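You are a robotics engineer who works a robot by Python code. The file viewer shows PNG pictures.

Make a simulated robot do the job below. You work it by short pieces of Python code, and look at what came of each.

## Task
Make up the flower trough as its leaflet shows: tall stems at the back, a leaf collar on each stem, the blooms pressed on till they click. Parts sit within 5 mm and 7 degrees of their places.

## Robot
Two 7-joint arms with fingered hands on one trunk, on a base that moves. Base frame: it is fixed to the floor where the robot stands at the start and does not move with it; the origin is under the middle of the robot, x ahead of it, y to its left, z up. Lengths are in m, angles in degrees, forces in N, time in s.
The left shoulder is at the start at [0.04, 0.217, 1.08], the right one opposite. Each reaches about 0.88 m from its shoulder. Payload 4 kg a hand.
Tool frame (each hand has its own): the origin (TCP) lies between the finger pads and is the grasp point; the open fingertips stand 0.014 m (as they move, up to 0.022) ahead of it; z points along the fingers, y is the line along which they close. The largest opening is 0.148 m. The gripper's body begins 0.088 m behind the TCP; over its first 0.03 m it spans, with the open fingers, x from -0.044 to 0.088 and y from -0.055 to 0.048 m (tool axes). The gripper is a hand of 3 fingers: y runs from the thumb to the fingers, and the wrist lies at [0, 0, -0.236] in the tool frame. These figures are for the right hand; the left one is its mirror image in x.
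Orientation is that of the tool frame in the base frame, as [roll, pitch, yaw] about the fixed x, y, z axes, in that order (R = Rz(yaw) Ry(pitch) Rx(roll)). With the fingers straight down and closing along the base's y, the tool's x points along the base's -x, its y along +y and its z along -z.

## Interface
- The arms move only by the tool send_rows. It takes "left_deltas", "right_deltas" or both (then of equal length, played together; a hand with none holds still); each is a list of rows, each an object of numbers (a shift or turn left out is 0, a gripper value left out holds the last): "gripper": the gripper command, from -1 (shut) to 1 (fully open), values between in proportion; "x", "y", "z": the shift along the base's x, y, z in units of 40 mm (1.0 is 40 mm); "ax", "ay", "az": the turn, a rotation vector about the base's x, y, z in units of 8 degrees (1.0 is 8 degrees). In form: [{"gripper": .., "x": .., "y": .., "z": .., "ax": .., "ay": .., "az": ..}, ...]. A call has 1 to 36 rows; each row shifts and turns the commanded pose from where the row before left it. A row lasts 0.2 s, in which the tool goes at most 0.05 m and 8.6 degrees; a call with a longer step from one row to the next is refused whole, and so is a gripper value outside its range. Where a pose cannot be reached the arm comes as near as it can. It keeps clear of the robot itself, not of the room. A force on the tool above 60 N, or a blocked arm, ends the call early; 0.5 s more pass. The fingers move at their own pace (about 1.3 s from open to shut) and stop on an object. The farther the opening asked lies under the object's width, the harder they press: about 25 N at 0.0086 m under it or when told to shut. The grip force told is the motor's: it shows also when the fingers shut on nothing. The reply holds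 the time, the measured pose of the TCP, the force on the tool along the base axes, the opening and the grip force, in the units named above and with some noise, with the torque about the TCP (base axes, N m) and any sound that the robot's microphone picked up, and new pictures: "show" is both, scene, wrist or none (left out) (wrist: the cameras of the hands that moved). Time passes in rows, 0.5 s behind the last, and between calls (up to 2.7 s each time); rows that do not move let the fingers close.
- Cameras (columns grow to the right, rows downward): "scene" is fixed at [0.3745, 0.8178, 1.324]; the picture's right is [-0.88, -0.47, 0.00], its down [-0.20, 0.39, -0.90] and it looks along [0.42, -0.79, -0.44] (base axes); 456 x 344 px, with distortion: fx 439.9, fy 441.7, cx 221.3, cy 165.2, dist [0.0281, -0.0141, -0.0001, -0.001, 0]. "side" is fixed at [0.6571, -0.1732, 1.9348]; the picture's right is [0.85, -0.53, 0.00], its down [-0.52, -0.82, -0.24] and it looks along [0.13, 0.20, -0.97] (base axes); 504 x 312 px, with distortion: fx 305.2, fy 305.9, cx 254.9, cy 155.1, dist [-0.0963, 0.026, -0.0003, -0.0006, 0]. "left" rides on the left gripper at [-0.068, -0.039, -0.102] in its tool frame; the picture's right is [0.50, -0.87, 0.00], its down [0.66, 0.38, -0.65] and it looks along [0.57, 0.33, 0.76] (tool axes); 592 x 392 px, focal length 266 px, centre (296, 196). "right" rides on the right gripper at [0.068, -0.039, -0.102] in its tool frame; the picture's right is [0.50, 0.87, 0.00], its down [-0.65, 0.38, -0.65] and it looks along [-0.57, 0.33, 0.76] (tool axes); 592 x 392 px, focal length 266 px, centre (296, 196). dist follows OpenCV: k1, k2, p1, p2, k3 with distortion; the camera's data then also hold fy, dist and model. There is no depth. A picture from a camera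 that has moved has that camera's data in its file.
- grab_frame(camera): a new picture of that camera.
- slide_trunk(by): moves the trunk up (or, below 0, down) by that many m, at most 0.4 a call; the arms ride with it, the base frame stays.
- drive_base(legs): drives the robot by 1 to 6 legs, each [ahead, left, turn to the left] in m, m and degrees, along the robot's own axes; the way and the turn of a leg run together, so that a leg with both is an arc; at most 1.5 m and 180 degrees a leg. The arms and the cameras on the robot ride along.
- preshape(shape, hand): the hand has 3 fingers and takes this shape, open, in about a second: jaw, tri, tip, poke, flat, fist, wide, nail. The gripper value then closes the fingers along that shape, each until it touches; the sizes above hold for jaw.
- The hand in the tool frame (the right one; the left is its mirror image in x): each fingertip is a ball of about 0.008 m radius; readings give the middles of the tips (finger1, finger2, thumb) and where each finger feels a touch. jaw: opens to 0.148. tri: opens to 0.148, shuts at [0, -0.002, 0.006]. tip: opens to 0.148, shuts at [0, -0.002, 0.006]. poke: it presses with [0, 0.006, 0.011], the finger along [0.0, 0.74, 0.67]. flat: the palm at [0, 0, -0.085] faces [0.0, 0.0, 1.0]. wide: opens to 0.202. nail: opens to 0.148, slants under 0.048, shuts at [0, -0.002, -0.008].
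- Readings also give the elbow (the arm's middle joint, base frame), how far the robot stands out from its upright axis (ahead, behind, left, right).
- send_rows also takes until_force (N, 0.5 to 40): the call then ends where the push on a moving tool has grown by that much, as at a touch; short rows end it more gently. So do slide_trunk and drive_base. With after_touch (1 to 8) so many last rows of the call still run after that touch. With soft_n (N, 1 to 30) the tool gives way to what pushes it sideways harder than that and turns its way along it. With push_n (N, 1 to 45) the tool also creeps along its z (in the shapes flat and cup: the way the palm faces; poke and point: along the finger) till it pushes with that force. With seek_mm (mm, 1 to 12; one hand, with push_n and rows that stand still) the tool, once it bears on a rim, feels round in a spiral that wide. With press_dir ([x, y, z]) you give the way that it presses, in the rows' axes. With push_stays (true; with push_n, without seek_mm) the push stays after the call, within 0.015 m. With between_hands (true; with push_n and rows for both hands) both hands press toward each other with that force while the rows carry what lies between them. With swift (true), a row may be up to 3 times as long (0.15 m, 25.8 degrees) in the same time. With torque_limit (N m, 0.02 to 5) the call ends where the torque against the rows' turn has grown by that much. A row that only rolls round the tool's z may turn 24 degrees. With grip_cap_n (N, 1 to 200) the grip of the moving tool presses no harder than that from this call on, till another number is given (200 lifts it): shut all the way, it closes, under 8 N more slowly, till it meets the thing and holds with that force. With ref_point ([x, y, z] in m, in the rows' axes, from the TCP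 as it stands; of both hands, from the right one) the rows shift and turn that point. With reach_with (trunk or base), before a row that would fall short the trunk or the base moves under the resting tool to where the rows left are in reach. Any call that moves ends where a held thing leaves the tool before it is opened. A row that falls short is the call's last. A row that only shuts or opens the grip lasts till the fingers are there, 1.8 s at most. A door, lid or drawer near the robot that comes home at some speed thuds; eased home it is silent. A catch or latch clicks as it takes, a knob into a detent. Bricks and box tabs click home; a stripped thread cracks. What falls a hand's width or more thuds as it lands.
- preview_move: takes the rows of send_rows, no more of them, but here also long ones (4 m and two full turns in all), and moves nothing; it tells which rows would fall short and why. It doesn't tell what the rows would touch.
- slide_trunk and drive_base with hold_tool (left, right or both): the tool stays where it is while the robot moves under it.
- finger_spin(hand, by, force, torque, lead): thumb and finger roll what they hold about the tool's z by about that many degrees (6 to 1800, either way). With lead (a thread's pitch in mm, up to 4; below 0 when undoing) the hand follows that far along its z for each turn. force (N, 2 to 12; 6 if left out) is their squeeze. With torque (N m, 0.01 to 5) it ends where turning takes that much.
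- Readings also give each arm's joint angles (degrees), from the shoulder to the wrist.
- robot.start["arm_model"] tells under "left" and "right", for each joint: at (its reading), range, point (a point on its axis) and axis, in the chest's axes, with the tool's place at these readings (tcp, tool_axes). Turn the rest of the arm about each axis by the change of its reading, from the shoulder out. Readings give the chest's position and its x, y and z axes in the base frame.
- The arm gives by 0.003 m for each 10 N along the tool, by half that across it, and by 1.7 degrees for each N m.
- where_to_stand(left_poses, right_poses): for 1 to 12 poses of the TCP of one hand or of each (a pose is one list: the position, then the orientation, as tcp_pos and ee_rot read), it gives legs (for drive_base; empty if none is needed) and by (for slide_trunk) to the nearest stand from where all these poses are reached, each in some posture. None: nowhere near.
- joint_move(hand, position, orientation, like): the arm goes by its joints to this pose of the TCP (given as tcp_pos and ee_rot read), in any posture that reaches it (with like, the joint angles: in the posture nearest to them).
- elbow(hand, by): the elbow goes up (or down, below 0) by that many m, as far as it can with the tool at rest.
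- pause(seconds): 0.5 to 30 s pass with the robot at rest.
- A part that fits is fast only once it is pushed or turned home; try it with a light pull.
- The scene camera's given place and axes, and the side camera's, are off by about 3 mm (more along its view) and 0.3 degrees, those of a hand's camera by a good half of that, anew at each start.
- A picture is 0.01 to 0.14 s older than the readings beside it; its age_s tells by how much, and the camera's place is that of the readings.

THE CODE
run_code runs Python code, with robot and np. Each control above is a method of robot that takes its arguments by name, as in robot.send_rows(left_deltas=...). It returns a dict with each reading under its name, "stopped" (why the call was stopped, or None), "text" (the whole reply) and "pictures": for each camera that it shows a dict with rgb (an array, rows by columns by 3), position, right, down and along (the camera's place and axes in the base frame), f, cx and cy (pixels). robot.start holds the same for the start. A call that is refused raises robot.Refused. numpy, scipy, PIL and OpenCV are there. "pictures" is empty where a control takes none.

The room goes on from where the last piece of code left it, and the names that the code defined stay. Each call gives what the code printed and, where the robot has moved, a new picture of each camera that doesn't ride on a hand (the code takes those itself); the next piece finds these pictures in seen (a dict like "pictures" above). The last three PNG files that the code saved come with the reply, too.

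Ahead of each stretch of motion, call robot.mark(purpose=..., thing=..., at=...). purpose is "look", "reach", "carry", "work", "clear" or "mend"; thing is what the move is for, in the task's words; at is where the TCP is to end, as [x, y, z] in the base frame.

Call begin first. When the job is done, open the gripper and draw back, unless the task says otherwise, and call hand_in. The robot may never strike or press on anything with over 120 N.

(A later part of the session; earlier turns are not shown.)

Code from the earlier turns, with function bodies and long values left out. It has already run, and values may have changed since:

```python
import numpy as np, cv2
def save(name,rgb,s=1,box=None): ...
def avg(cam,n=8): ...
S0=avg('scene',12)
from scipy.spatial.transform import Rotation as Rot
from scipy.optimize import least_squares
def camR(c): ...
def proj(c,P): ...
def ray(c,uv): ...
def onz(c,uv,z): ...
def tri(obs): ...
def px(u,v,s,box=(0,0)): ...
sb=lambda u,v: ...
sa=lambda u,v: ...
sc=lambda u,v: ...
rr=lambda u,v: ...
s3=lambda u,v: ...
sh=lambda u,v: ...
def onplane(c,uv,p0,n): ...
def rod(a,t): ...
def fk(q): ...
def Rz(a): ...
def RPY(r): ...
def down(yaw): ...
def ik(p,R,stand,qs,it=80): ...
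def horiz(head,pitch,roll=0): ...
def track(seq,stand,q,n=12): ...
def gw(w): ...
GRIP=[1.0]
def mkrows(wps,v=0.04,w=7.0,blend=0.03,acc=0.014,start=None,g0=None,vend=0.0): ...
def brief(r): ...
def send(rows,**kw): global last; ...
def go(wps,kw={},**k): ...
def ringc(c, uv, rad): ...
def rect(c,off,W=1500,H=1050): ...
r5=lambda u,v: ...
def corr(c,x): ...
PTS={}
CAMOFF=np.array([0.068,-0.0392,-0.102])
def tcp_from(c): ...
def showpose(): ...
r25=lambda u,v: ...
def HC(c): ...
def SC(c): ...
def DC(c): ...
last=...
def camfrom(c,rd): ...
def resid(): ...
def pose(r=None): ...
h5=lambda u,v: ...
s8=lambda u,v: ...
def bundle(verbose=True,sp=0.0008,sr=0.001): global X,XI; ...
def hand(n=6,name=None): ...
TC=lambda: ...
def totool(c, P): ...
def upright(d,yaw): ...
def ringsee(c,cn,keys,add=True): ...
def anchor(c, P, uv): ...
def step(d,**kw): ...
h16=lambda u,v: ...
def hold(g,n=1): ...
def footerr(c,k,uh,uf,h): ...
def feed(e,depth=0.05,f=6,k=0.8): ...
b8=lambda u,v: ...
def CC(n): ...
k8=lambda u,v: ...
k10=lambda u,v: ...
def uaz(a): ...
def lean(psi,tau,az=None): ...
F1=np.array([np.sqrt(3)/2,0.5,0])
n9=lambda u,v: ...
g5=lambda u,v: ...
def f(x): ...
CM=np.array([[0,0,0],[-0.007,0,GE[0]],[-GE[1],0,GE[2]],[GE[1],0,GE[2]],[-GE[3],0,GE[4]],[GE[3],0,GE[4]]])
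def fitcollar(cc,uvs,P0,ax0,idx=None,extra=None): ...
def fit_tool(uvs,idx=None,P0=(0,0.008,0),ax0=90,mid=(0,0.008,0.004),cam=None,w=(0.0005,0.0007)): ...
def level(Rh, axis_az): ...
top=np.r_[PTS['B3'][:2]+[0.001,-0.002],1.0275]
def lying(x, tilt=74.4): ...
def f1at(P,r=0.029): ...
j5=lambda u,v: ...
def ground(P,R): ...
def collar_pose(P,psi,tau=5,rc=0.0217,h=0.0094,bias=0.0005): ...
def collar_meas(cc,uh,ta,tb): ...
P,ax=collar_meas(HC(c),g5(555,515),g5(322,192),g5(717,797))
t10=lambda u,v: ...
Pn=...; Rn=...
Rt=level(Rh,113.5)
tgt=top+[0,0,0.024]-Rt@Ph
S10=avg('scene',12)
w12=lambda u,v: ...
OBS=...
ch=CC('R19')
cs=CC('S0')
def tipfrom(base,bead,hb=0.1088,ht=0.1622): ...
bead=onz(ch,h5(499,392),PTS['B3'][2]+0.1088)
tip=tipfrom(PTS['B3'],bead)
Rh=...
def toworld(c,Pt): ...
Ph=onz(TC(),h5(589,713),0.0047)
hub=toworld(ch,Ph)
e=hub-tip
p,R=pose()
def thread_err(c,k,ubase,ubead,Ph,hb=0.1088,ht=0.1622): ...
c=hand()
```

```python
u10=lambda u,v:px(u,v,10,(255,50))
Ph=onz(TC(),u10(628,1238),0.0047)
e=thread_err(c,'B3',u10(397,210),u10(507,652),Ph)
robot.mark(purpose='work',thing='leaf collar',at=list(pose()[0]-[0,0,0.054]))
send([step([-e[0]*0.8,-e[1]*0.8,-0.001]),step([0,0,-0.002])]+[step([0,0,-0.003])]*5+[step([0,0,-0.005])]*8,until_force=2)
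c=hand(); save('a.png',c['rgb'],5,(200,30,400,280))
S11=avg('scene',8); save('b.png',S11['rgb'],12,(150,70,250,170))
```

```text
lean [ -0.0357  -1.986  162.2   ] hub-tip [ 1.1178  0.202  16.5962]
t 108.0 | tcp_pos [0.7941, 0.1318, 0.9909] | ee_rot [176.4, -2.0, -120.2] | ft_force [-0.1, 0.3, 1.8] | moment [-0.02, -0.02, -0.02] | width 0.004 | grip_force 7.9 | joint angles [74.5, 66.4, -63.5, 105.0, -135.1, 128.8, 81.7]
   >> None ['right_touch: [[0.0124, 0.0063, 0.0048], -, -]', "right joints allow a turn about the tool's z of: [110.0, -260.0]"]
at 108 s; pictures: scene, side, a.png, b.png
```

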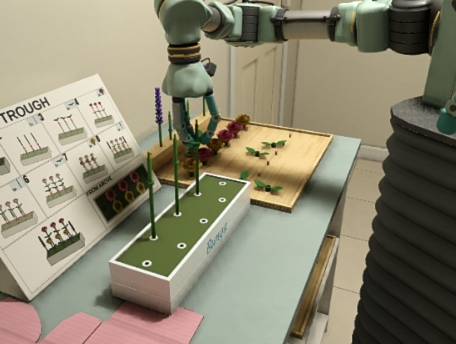

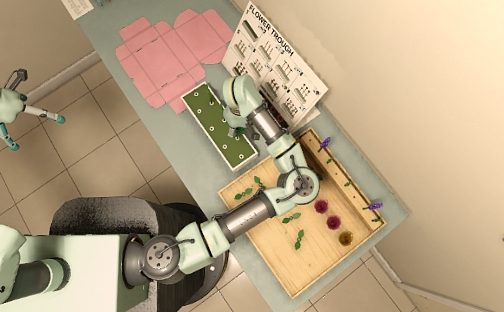

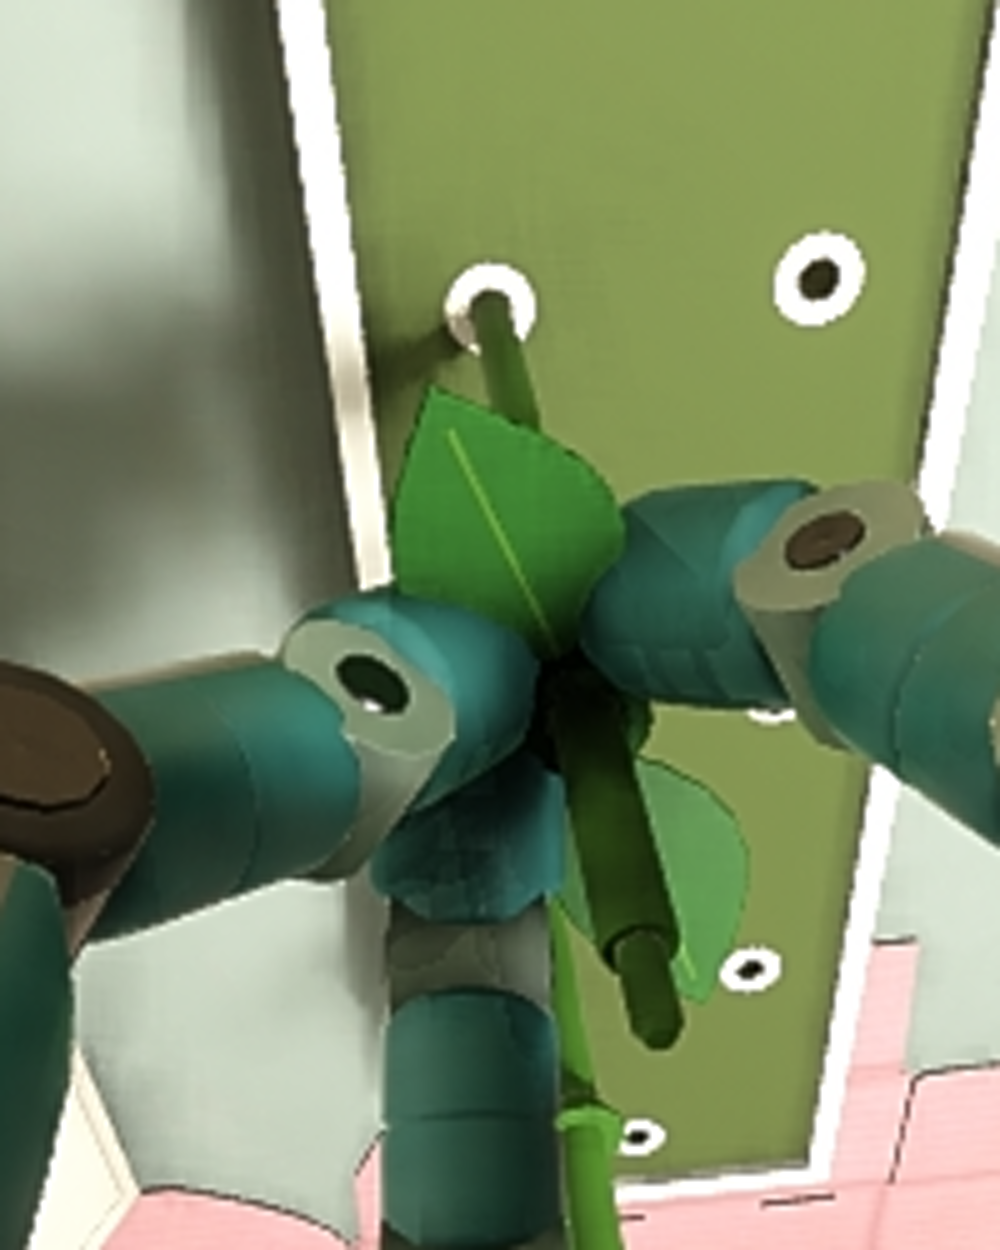

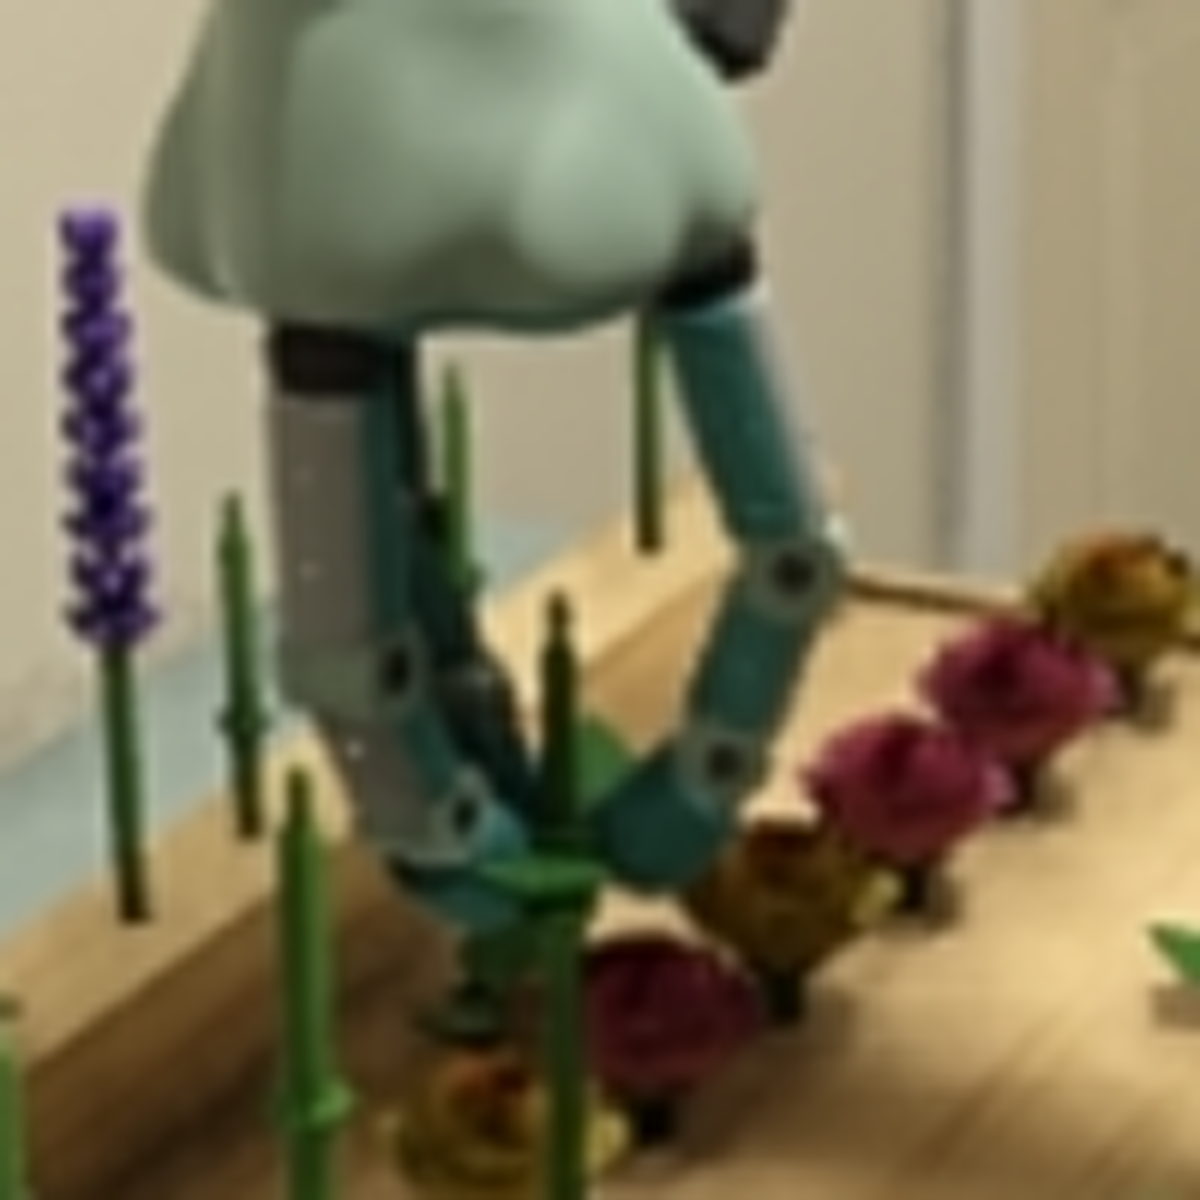

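```python
p,R=pose()
robot.mark(purpose='clear',thing='leaf collar',at=list(p+[0,0,0.07]))
send(hold(gw(0.046)))
g,Rg=collar_pose(PTS['C1'],297,tau=4.5)
robot.mark(purpose='reach',thing='leaf collar',at=list(g))
p,R=pose()
go([(p+[-0.002,0,0.07],None,None,0.03),([0.74,0.03,1.04],lean(262,2),gw(0.043)),(g+[0,0,0.09],Rg,gw(0.043)),(g+[0,0,0.018],Rg,None,0.022)],blend=0.025)
c=hand(name='R20'); save('a.png',c['rgb'],5,(200,30,400,250))
print(g,(proj(HC(c),[PTS['C1']])-[200,30])*5+2)
S11=avg('scene',8); save('b.png',S11['rgb'],8,(130,90,300,250))
```

```text
t 109.5 | tcp_pos [0.7954, 0.1307, 0.9886] | ee_rot [176.4, -2.0, -120.2] | ft_force [-0.2, 0.4, -0.1] | moment [-0.01, 0.06, 0.01] | width 0.047 | grip_force 0.2 | joint angles [74.3, 66.5, -63.5, 105.1, -135.1, 128.7, 81.8]
   >> None ['right_mean force: [-0.07, 0.05, 0.57]', "right joints allow a turn about the tool's z of: [110.0, -260.0]"]
PREVIEW right hand would fall short: row 12 (row 12: joint 4 at its end (1 is at the shoulder); short by 0.023 m and 5.0 degrees; another posture of the arm reaches the last pose; with reach_with the robot looks for a place from which the rows are in reach)
right fingertips at the last pose, as now bent (base frame): [[0.694, -0.069, 0.834], [0.669, -0.02, 0.838], [0.723, -0.023, 0.838]]
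Traceback (most recent call last):
  File "code64", line 8, in <module>
    go([(p+[-0.002,0,0.07],None,None,0.03),([0.74,0.03,1.04],lean(262,2),gw(0.043)),(g+[0,0,0.09],Rg,gw(0.043)),(g+[0,0,0.018],Rg,None,0.022)],blend=0.025)
    ~~^^^^^^^^^^^^^^^^^^^^^^^^^^^^^^^^^^^^^^^^^^^^^^^^^^^^^^^^^^^^^^^^^^^^^^^^^^^^^^^^^^^^^^^^^^^^^^^^^^^^^^^^^^^^^^^^^^^^^^^^^^^^^^^^^^^^^^^^^^^^^^^^^^^^^
  File "code10", line 5, in go
    if 'every row is in reach' not in pv['text']: print('PREVIEW',pv['text']); raise RuntimeError('not in reach')
                                                                               ^^^^^^^^^^^^^^^^^^^^^^^^^^^^^^^^^^
RuntimeError: not in reach
at 110 s; pictures: scene, side
```

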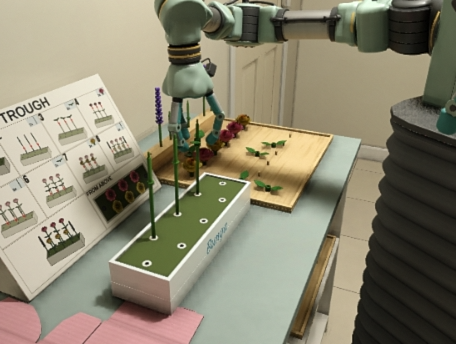

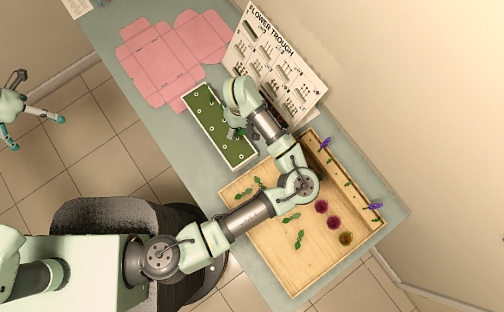

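```python
wps=[(p+[-0.002,0,0.07],None,None,0.03),([0.775,0.04,1.04],lean(255,2),gw(0.043)),([0.735,-0.025,0.90],Rg,gw(0.043)),(g+[0.003,0,0.035],Rg,None,0.025),(g+[0,0,0.018],Rg,None,0.012)]
print(robot.preview_move(right_deltas=mkrows(wps+[(g,Rg,None)],blend=0.025))['text'])
go(wps,blend=0.025)
c=hand(name='R20'); save('a.png',c['rgb'],5,(200,30,400,250))
print(g,(proj(HC(c),[PTS['C1']])-[200,30])*5+2)
S11=avg('scene',8); save('b.png',S11['rgb'],8,(130,90,300,250))
```

```text
every row is in reach
right fingertips at the last pose, as now bent (base frame): [[0.694, -0.07, 0.817], [0.67, -0.02, 0.82], [0.723, -0.023, 0.82]]
t 113.4 | tcp_pos [0.6945, -0.0391, 0.8427] | ee_rot [-177.7, 3.8, -62.8] | ft_force [0.2, -0.5, -0.2] | moment [0.01, -0.03, 0.0] | width 0.0423 | grip_force 0.0 | joint angles [52.5, 93.0, -85.4, 141.5, -139.7, 76.3, 65.9]
   >> None ["right joints allow a turn about the tool's z of: [100.0, -230.0]"]
[ 0.696  -0.0384  0.8256] [[539.7385 576.3841]]
at 113 s; pictures: scene, side, a.png, b.png
```

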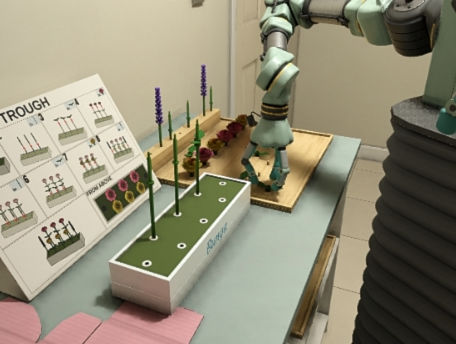

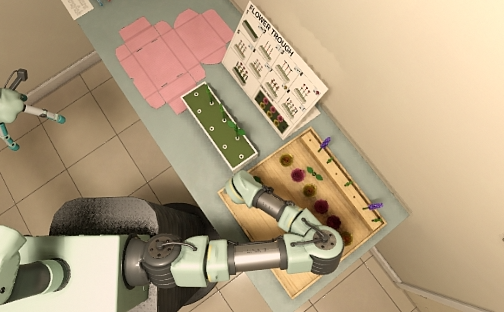

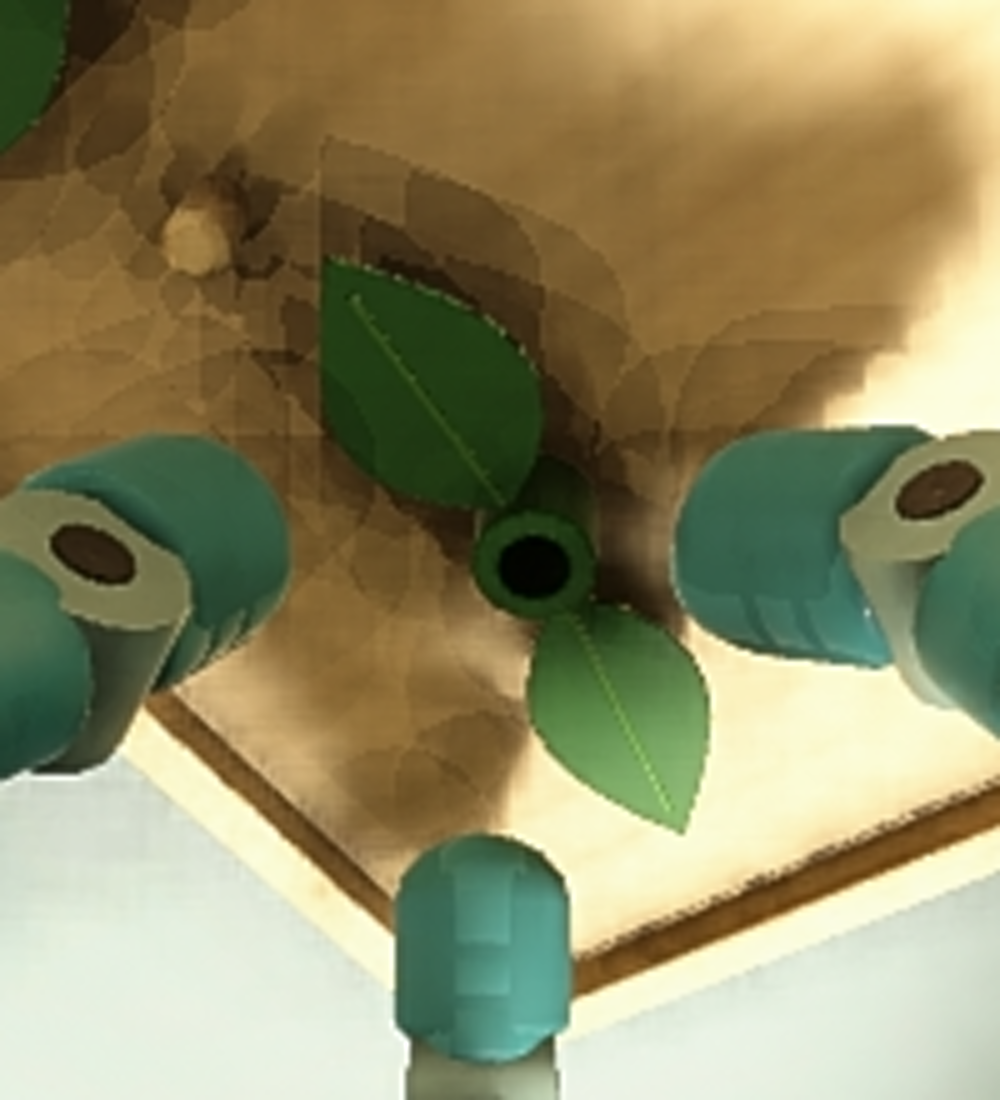

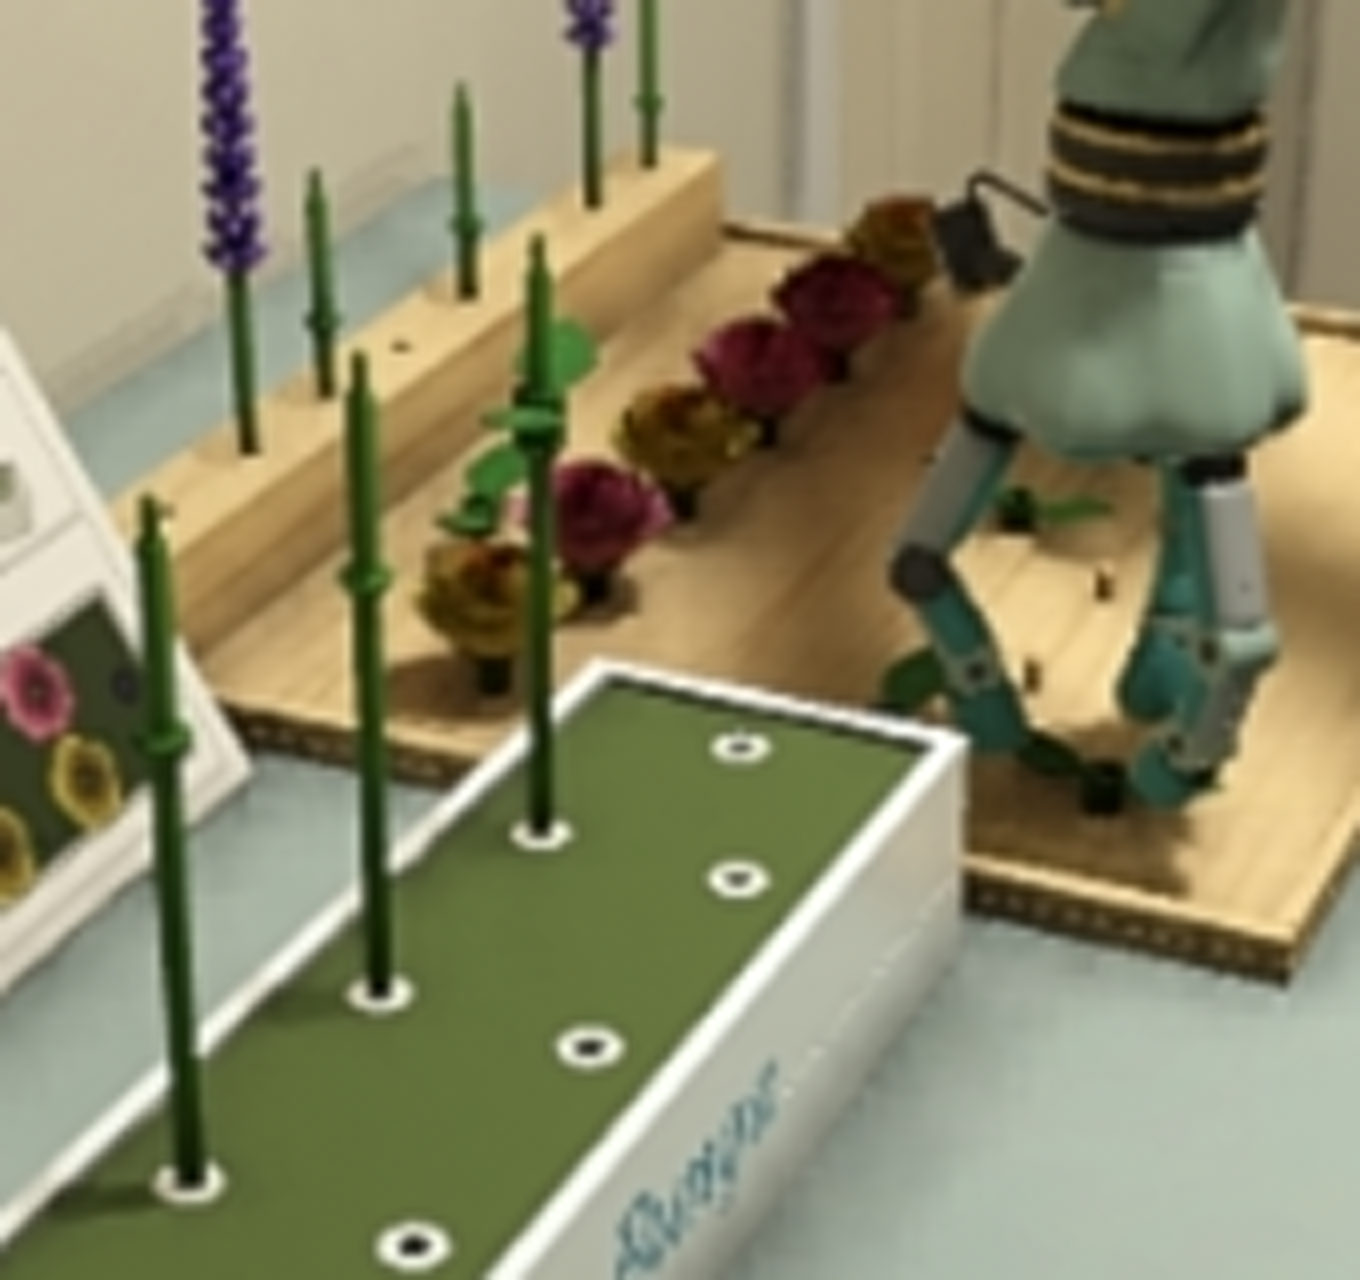

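```python
P,ax=collar_meas(HC(c),h5(534,565),h5(327,255),h5(685,834))
g,Rg=collar_pose(P,ax+120,tau=4.5,bias=0.0); print(g)
go([(g+[0,0,0.008],Rg,None,0.005),(g+[0,0,-0.0015],Rg,None,0.002)],blend=0.003,kw=dict(until_force=1.5))
p,R=pose(); print([p+R@t for t in np.array(last['right_fingertips'])])
c=hand(); save('a.png',c['rgb'],5,(200,60,400,280))
```

```text
hub [ 0.6976 -0.0461  0.82  ] axis 176.9 span 0.07628874819503842 mid [ 0.6975 -0.0462  0.8249]
[ 0.698  -0.0394  0.8256]
t 116.2 | tcp_pos [0.6984, -0.0382, 0.8244] | ee_rot [-177.7, 3.7, -62.9] | ft_force [-0.9, -0.4, 1.6] | moment [-0.04, 0.01, 0.0] | width 0.0421 | grip_force 0.1 | joint angles [50.4, 91.7, -87.0, 139.1, -141.5, 73.4, 67.3]
   >> stopped in row 7 (right hand): the force on the tool changed by as much as was asked; the commanded pose now lies on the row's line, as far along as the tool got ['right_touch: [[0.0247, 0.0145, 0.0142], -, -]', "right joints allow a turn about the tool's z of: [100.0, -240.0]", "stopped in row 7 (right hand): the force on the tool changed by as much as was asked; the commanded pose now lies on the row's line, as far along as the tool got"]
[array([ 0.6964, -0.067 ,  0.8164]), array([ 0.6734, -0.0228,  0.8193]), array([ 0.7255, -0.0244,  0.8199])]
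at 116 s; pictures: scene, side, a.png
```

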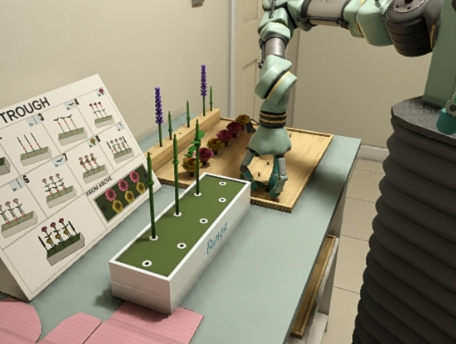

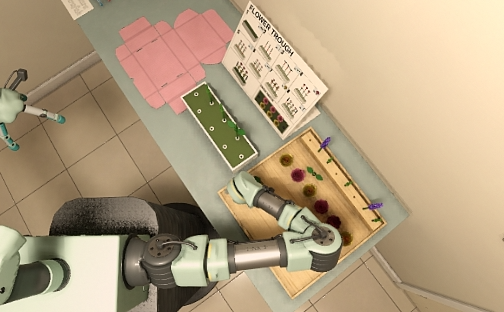

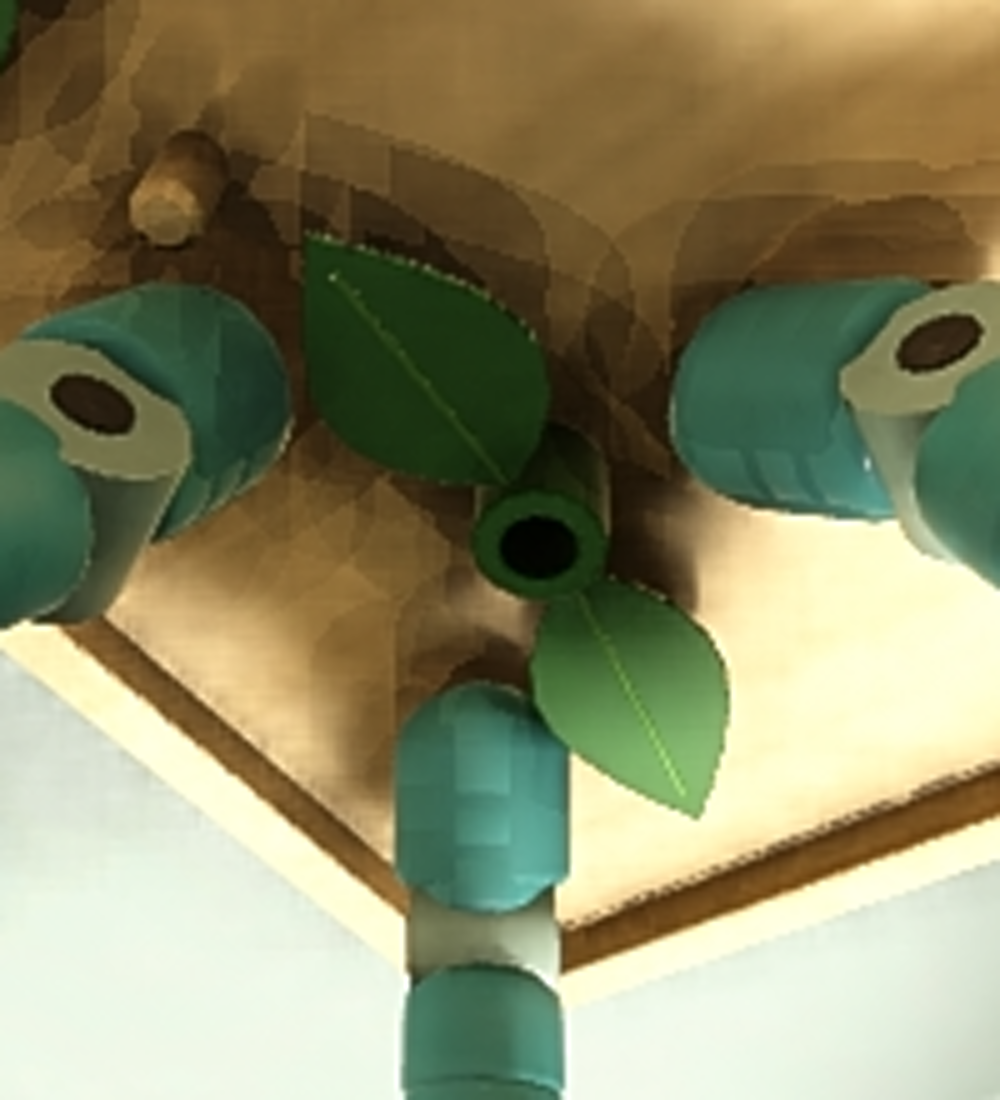

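```python
def hub_tool(uv,z=0.0038):
    q=onz(TC(),uv,z); print('hub in tool',q,'towards f1',(q@F1*1000).round(1),'along',(q@np.array([-0.5,0.866,0])*1000).round(1)); return q
hub_tool(g5(555,515),0.0046); q=hub_tool(g5(539,546))
p,R=pose(); d=R@(q-(0.008*F1+0.001*np.array([-0.5,0.866,0]))); d[2]=0.001; print(d)
send([step(d*[0.5,0.5,1]),step(d*[0.5,0.5,0]),dict(gripper=GRIP[0]),dict(gripper=-1),dict(gripper=-1),dict(gripper=-1),dict(gripper=-1)],grip_cap_n=7.5)
print(last['right_fingertips'])
c=hand(); save('a.png',c['rgb'],10,(255,95,365,235))
```

```text
hub in tool [0.009  0.0031 0.0046] towards f1 9.3 along -1.9
hub in tool [0.0056 0.0033 0.0038] towards f1 6.5 along 0.1
[0.001  0.0017 0.001 ]
t 118.8 | tcp_pos [0.6994, -0.0357, 0.8265] | ee_rot [-177.7, 3.8, -62.9] | ft_force [-0.4, 0.0, -0.3] | moment [-0.01, 0.01, 0.0] | width 0.0111 | grip_force 7.7 | joint angles [50.6, 91.5, -86.7, 138.8, -141.2, 73.5, 67.0]
   >> None ['right_mean force: [-0.06, -0.22, 0.38]', 'right_touch: [[0.007, 0.0047, 0.0048], [-0.0062, 0.0046, 0.0051], [-0.0002, -0.006, 0.0028]]', "right joints allow a turn about the tool's z of: [100.0, -230.0]"]
[[0.0117, 0.0054, 0.0055], [-0.011, 0.0035, 0.0058], [-0.0001, -0.0098, 0.0041]]
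at 119 s; pictures: scene, side, a.png
```

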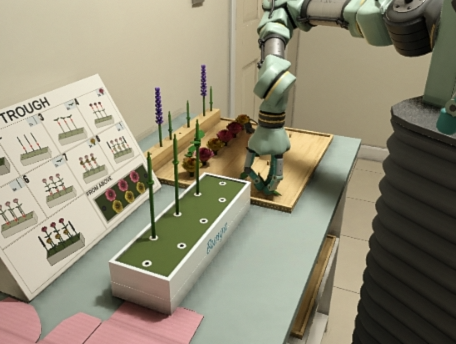

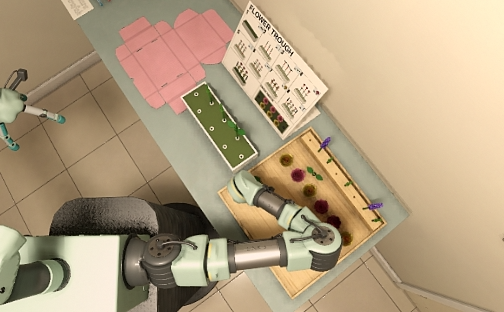

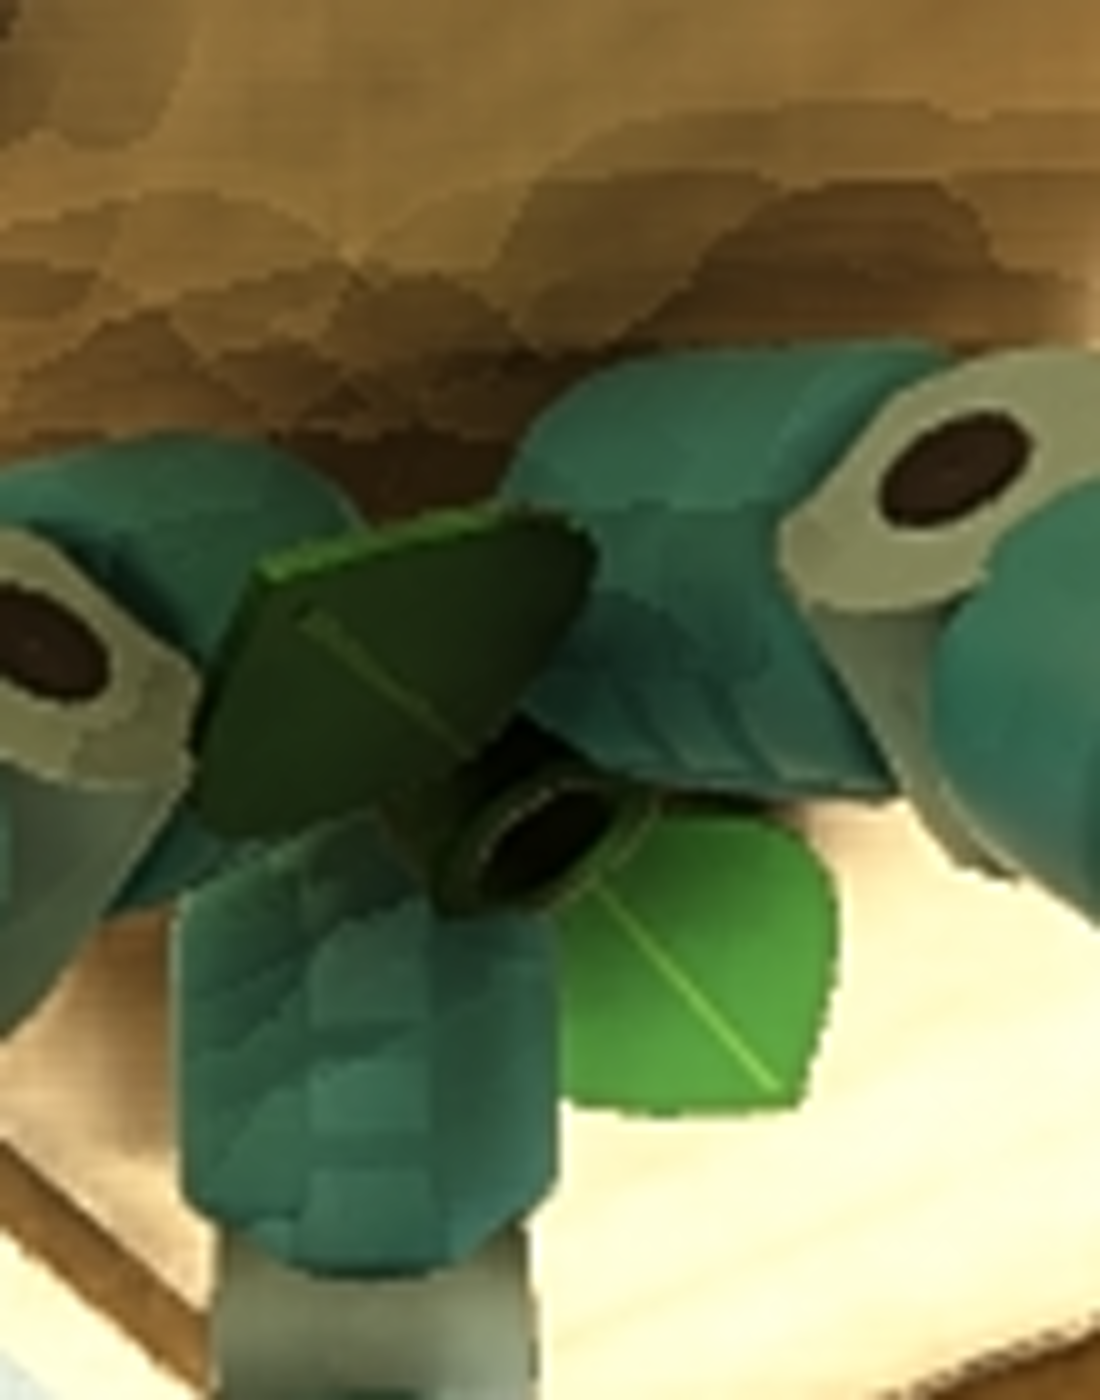

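```python
uv=[t10(547,838),t10(470,757),t10(303,616),t10(780,1092),t10(258,575),t10(802,1108)]
Ph,Rh=fit_tool(uv,P0=(0,0.007,0),ax0=115,mid=(0.0004,0.0045,0.005),w=(0.0005,0.001))
_=fit_tool(uv,P0=(0,0.007,0),ax0=115,mid=None)
S11=avg('scene',12); save('b.png',S11['rgb'],14,(230,140,310,220))
p,R=pose(); print((proj(SC(S11),p+(Ph+CM@Rh.T)@R.T)-[230,140])*14+6.5)
for az in (113.5,73.5):
    Rt=level(Rh,az); print(Rot.from_matrix(Rt).as_euler('xyz',degrees=True),'cam',Rt@(CAMOFF-Ph),'thumb knuckle',Rt@(np.array([0,-0.043,-0.035])-Ph),'palm',Rt@(np.array([0,0,-0.088])-Ph))
```

```text
hub top [0.0016 0.0067 0.0028] up [ 0.047   0.5753 -0.8166] tilt 35.3 leaf axis [-0.488   0.7265  0.4838] res [-0.3  0.2  0.6  1.  -0.3 -0.3 -0.1 -0.6 -0.  -0.2 -0.2  0.   0.  -0.9  0.1 -0.   0. ] pinch in collar [ 0.     -0.0012 -0.0031]
hub top [ 0.0155 -0.0029 -0.0196] up [-0.006   0.6528 -0.7575] tilt 40.8 leaf axis [-0.5009  0.6536  0.5673] res [ 0.1  0.3  0.2  0.2  0.1  0.2  0.1 -0.4 -0.2 -0.3 -0.2  0.   0.1 -0.   0. ] pinch in collar None
[[530.4319 644.7562]
 [494.1525 623.4815]
 [400.0907 486.2031]
 [698.251  765.9046]
 [384.1796 468.2012]
 [717.8118 781.1173]]
[ 144.8344   -2.6933 -127.2561] cam [ 0.0394 -0.1098  0.0623] thumb knuckle [ 0.0507 -0.0364  0.0022] palm [ 0.0489 -0.0311  0.0702]
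[ 144.8344   -2.6933 -167.2561] cam [-0.0404 -0.1095  0.0623] thumb knuckle [ 0.0154 -0.0605  0.0022] palm [ 0.0175 -0.0553  0.0702]
at 119 s; pictures: b.png
```

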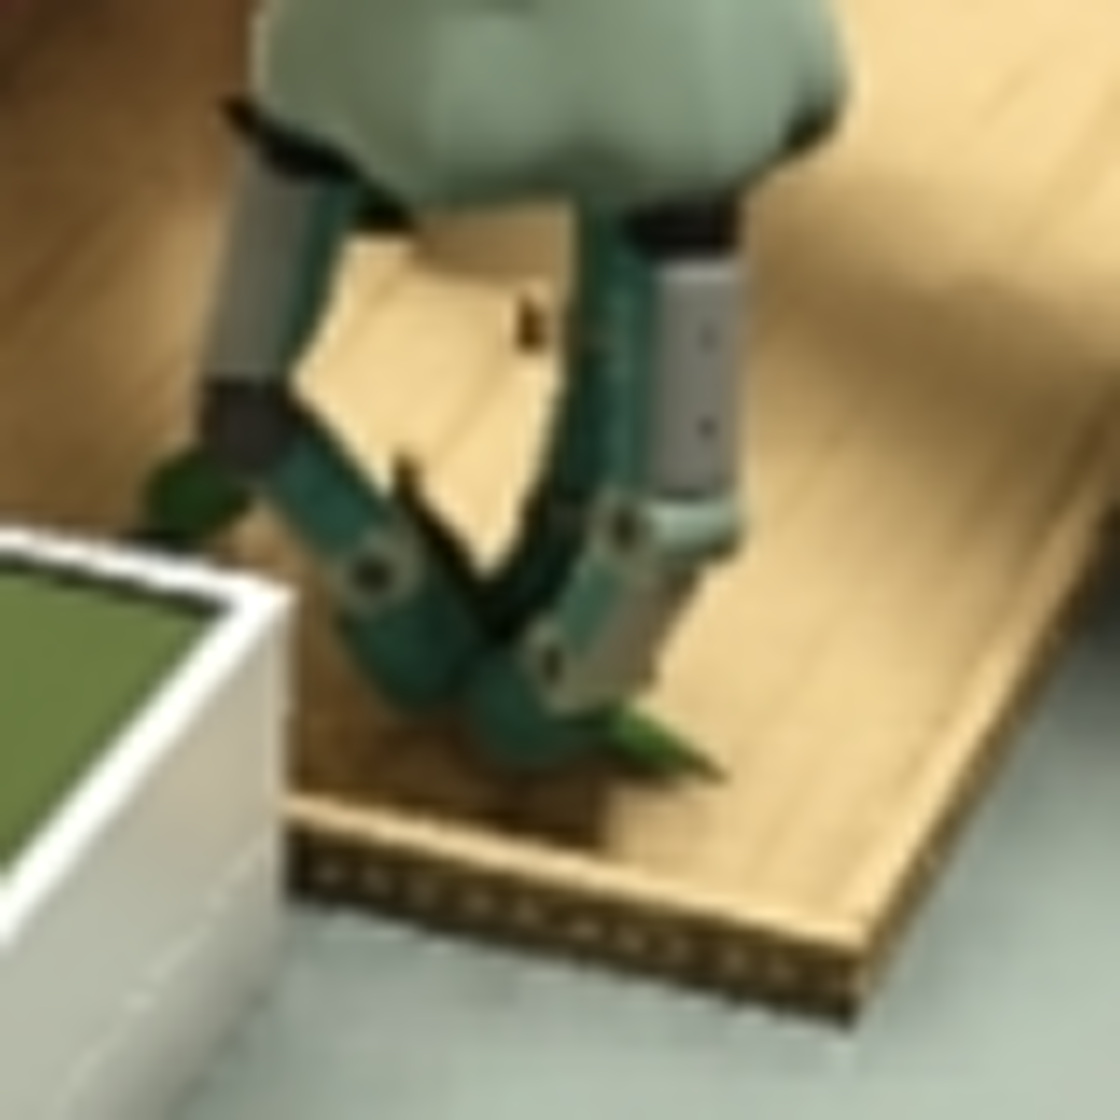

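```python
def fit2(uvs,idx,cs,suv,sidx,P0,R0_,mid=None,cam_h=None,ws=1.0):
    p,R=pose()
    def f(x):
        Rr=Rot.from_rotvec(x[3:6]).as_matrix()@R0_; r=[(proj(TC(),x[:3]+CM[idx]@Rr.T)-np.array(uvs)).ravel()/0.5]
        Pw=x[:3]+CM[sidx]@Rr.T
        Pw=(p+Pw@R.T if cam_h is None else np.array([toworld(cam_h,q) for q in Pw]))+x[6:9]
        r+=[(proj(cs,Pw)-np.array(suv)).ravel()/0.4*ws,x[6:9]/(0.001 if cam_h is None else 0.0004)]
        if mid is not None: d=Rr.T@(np.array(mid)-x[:3]); r.append(d[:2]/0.001)
        return np.concatenate(r)
    s=least_squares(f,np.r_[P0,np.zeros(6)],x_scale=1e-2); Rr=Rot.from_rotvec(s.x[3:6]).as_matrix()@R0_
    print('hub',s.x[:3],'up',Rr[:,2],'tilt',np.degrees(np.arccos(-Rr[2,2])).round(1),'res',s.fun.round(1)); return s.x[:3],Rr
y14=lambda u,v:px(u,v,14,(230,140))
Ph,Rh=fit2(uv,list(range(6)),SC(S11),[y14(402,458),y14(727,778)],[4,5],Ph,Rh,mid=(0.0004,0.0045,0.005))
Rt=level(Rh,113.5); top=PTS['A1t']; tgt=top+[0,0,0.027]-Rt@Ph
robot.mark(purpose='carry',thing='leaf collar',at=list(tgt-[0,0,0.066]))
p,R=pose()
Rm=Rot.from_rotvec(Rot.from_matrix(Rt@R.T).as_rotvec()*0.3).as_matrix()@R
go([(p+[0,0,0.015],None,None,0.006),(p+[0.02,0.015,0.07],None,None,0.025),([0.735,0.06,1.03],Rm,None),(tgt+[-0.03,-0.09,0.02],Rt,None),(tgt+[0,0,0.01],Rt,None,0.025),(tgt,Rt,None,0.01)],blend=0.04)
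print(last['right_fingertips'])
c=hand(name='R21'); save('a.png',c['rgb'],2.5)
S12=avg('scene',12); save('b.png',S12['rgb'],12,(110,100,210,200))
```

```text
hub [0.0018 0.0066 0.0025] up [ 0.036   0.5728 -0.8189] tilt 35.0 res [-0.3  0.4  1.5  1.9 -0.5 -0.4 -0.3 -1.2  0.1 -0.2 -0.5 -0.  -1.5  0.8 -0.1 -0.3 -1.4 -0.8  0.5  0.4 -1.3]
t 125.0 | tcp_pos [0.7807, 0.2949, 1.052] | ee_rot [145.1, -1.7, -127.4] | ft_force [0.5, 0.1, 0.1] | moment [0.01, -0.02, 0.04] | width 0.0122 | grip_force 7.6 | joint angles [79.5, 49.5, -59.0, 70.8, -110.5, 114.8, 83.3]
   >> None ['right_touch: [[0.0061, 0.0062, 0.0048], [-0.0054, 0.0048, 0.0054], [0.0, -0.0071, 0.0005]]', "right joints allow a turn about the tool's z of: [90.0, -250.0]"]
[[0.0117, 0.0054, 0.0055], [-0.0117, 0.0053, 0.005], [-0.0001, -0.0098, 0.0041]]
at 125 s; pictures: scene, side, a.png, b.png
```

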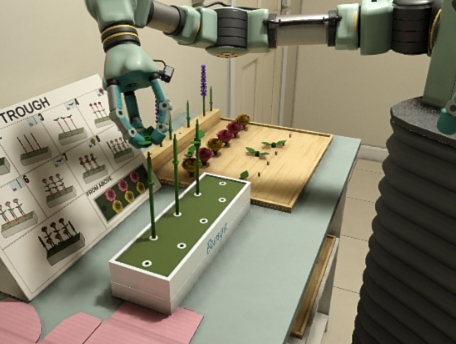

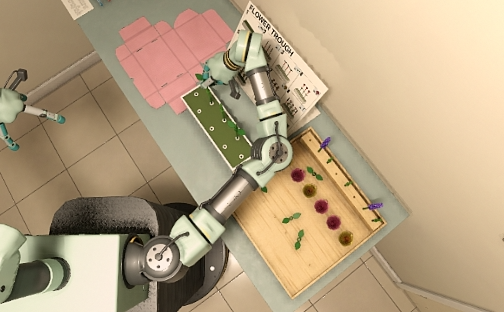

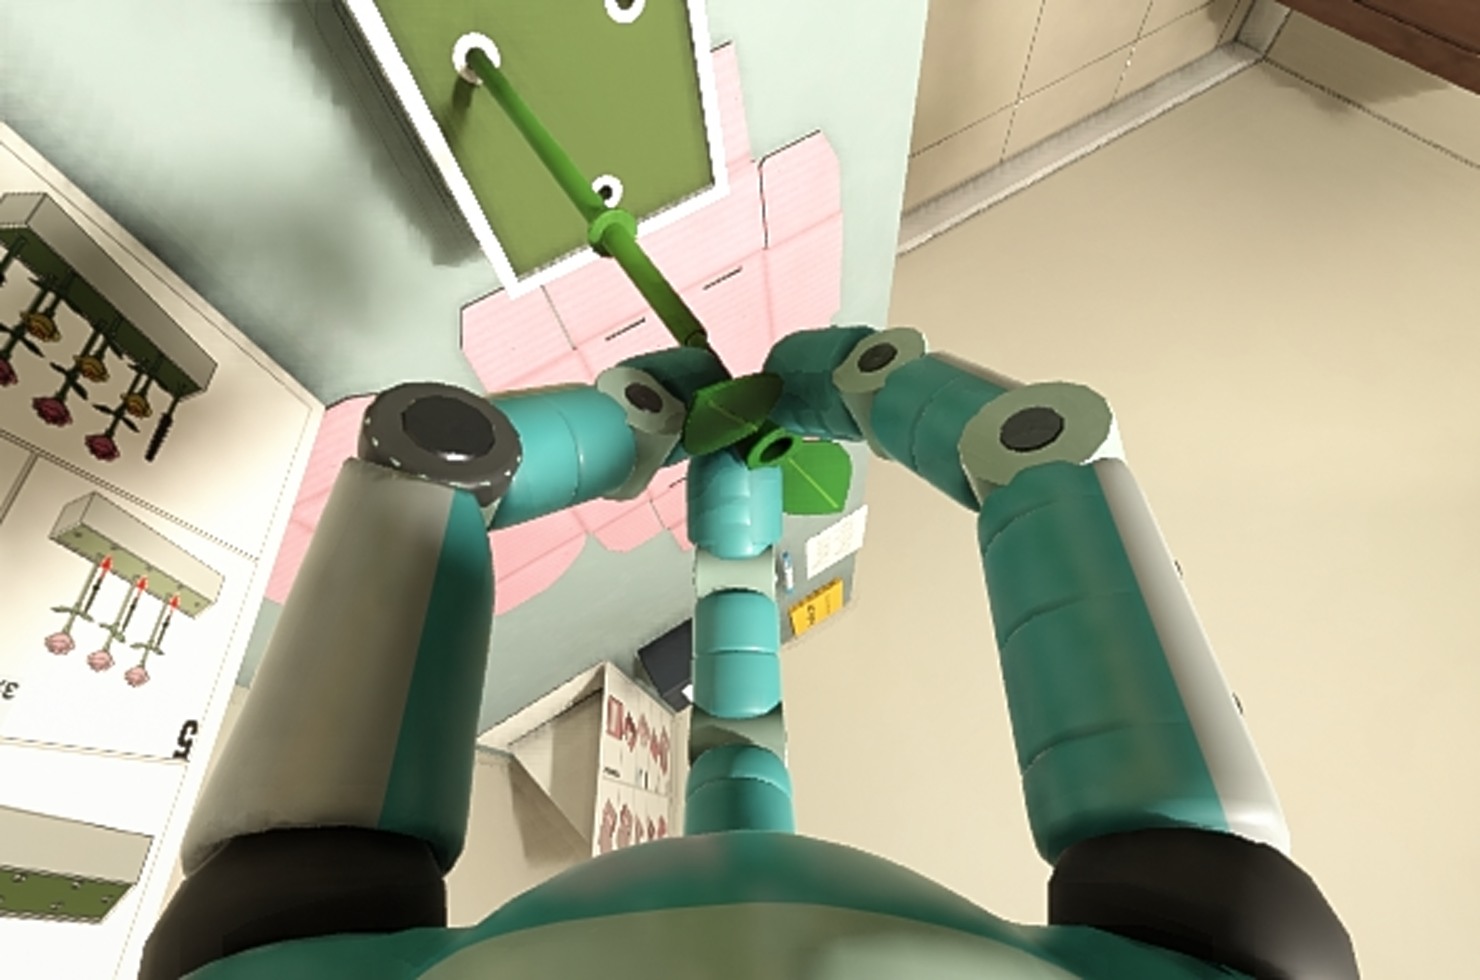

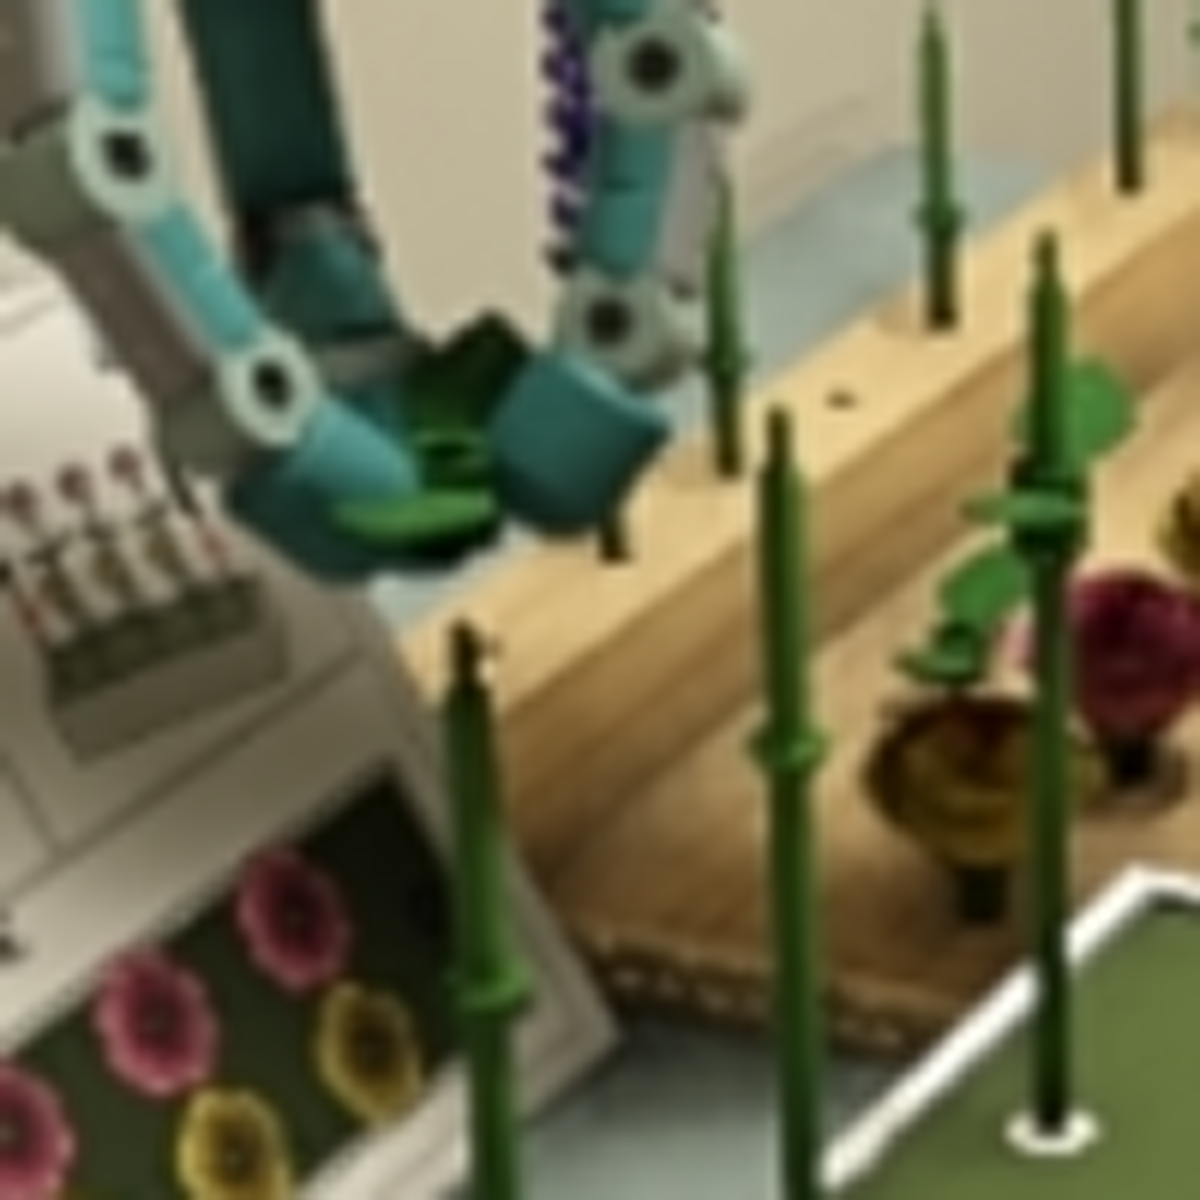

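```python
R21=c; z12=lambda u,v:px(u,v,12,(110,100))
save('a.png',c['rgb'],10,(230,80,350,215))
ch=HC(c); cs=CC('S0')
bead,e=tri([(ch,r25(612,231)),(cs,z12(490,988))]); print('bead',bead,e,PTS['A1m'])
base,e=tri([(ch,r25(476,58)),(cs,ringc(S0,proj(cs,PTS['B1'])[0],5))]); print('base',base,e,PTS['B1'])
hub,e=tri([(ch,t10(547,838)),(cs,z12(447,449))]); print('hub',hub,e,totool(ch,hub))
tip=tipfrom(base,bead,np.linalg.norm(bead-base),np.linalg.norm(bead-base)+0.0536); print('tip',tip,(proj(cs,tip)-[110,100])*12+5.5,(proj(ch,[tip,tip-[0,0,0.008]])-[230,80])*10+4.5,(hub-tip)*1000)
```

```text
bead [0.7726 0.3006 0.9737] [-0.0422  0.0543  0.1771  0.0237] [0.773  0.3016 0.9738]
base [0.7726 0.3039 0.8652] [-0.0338  0.0396  0.1112  0.0079] [0.7723 0.3045 0.8655]
hub [0.7736 0.2992 1.0529] [-0.1145  0.1844  0.649   0.1867] [0.0009 0.0073 0.004 ]
tip [0.7726 0.299  1.0273] [[474.2815 629.4615]] [[560.4621 649.5389]
 [489.6523 556.9991]] [ 0.9779  0.2144 25.5662]
at 125 s; pictures: a.png
```

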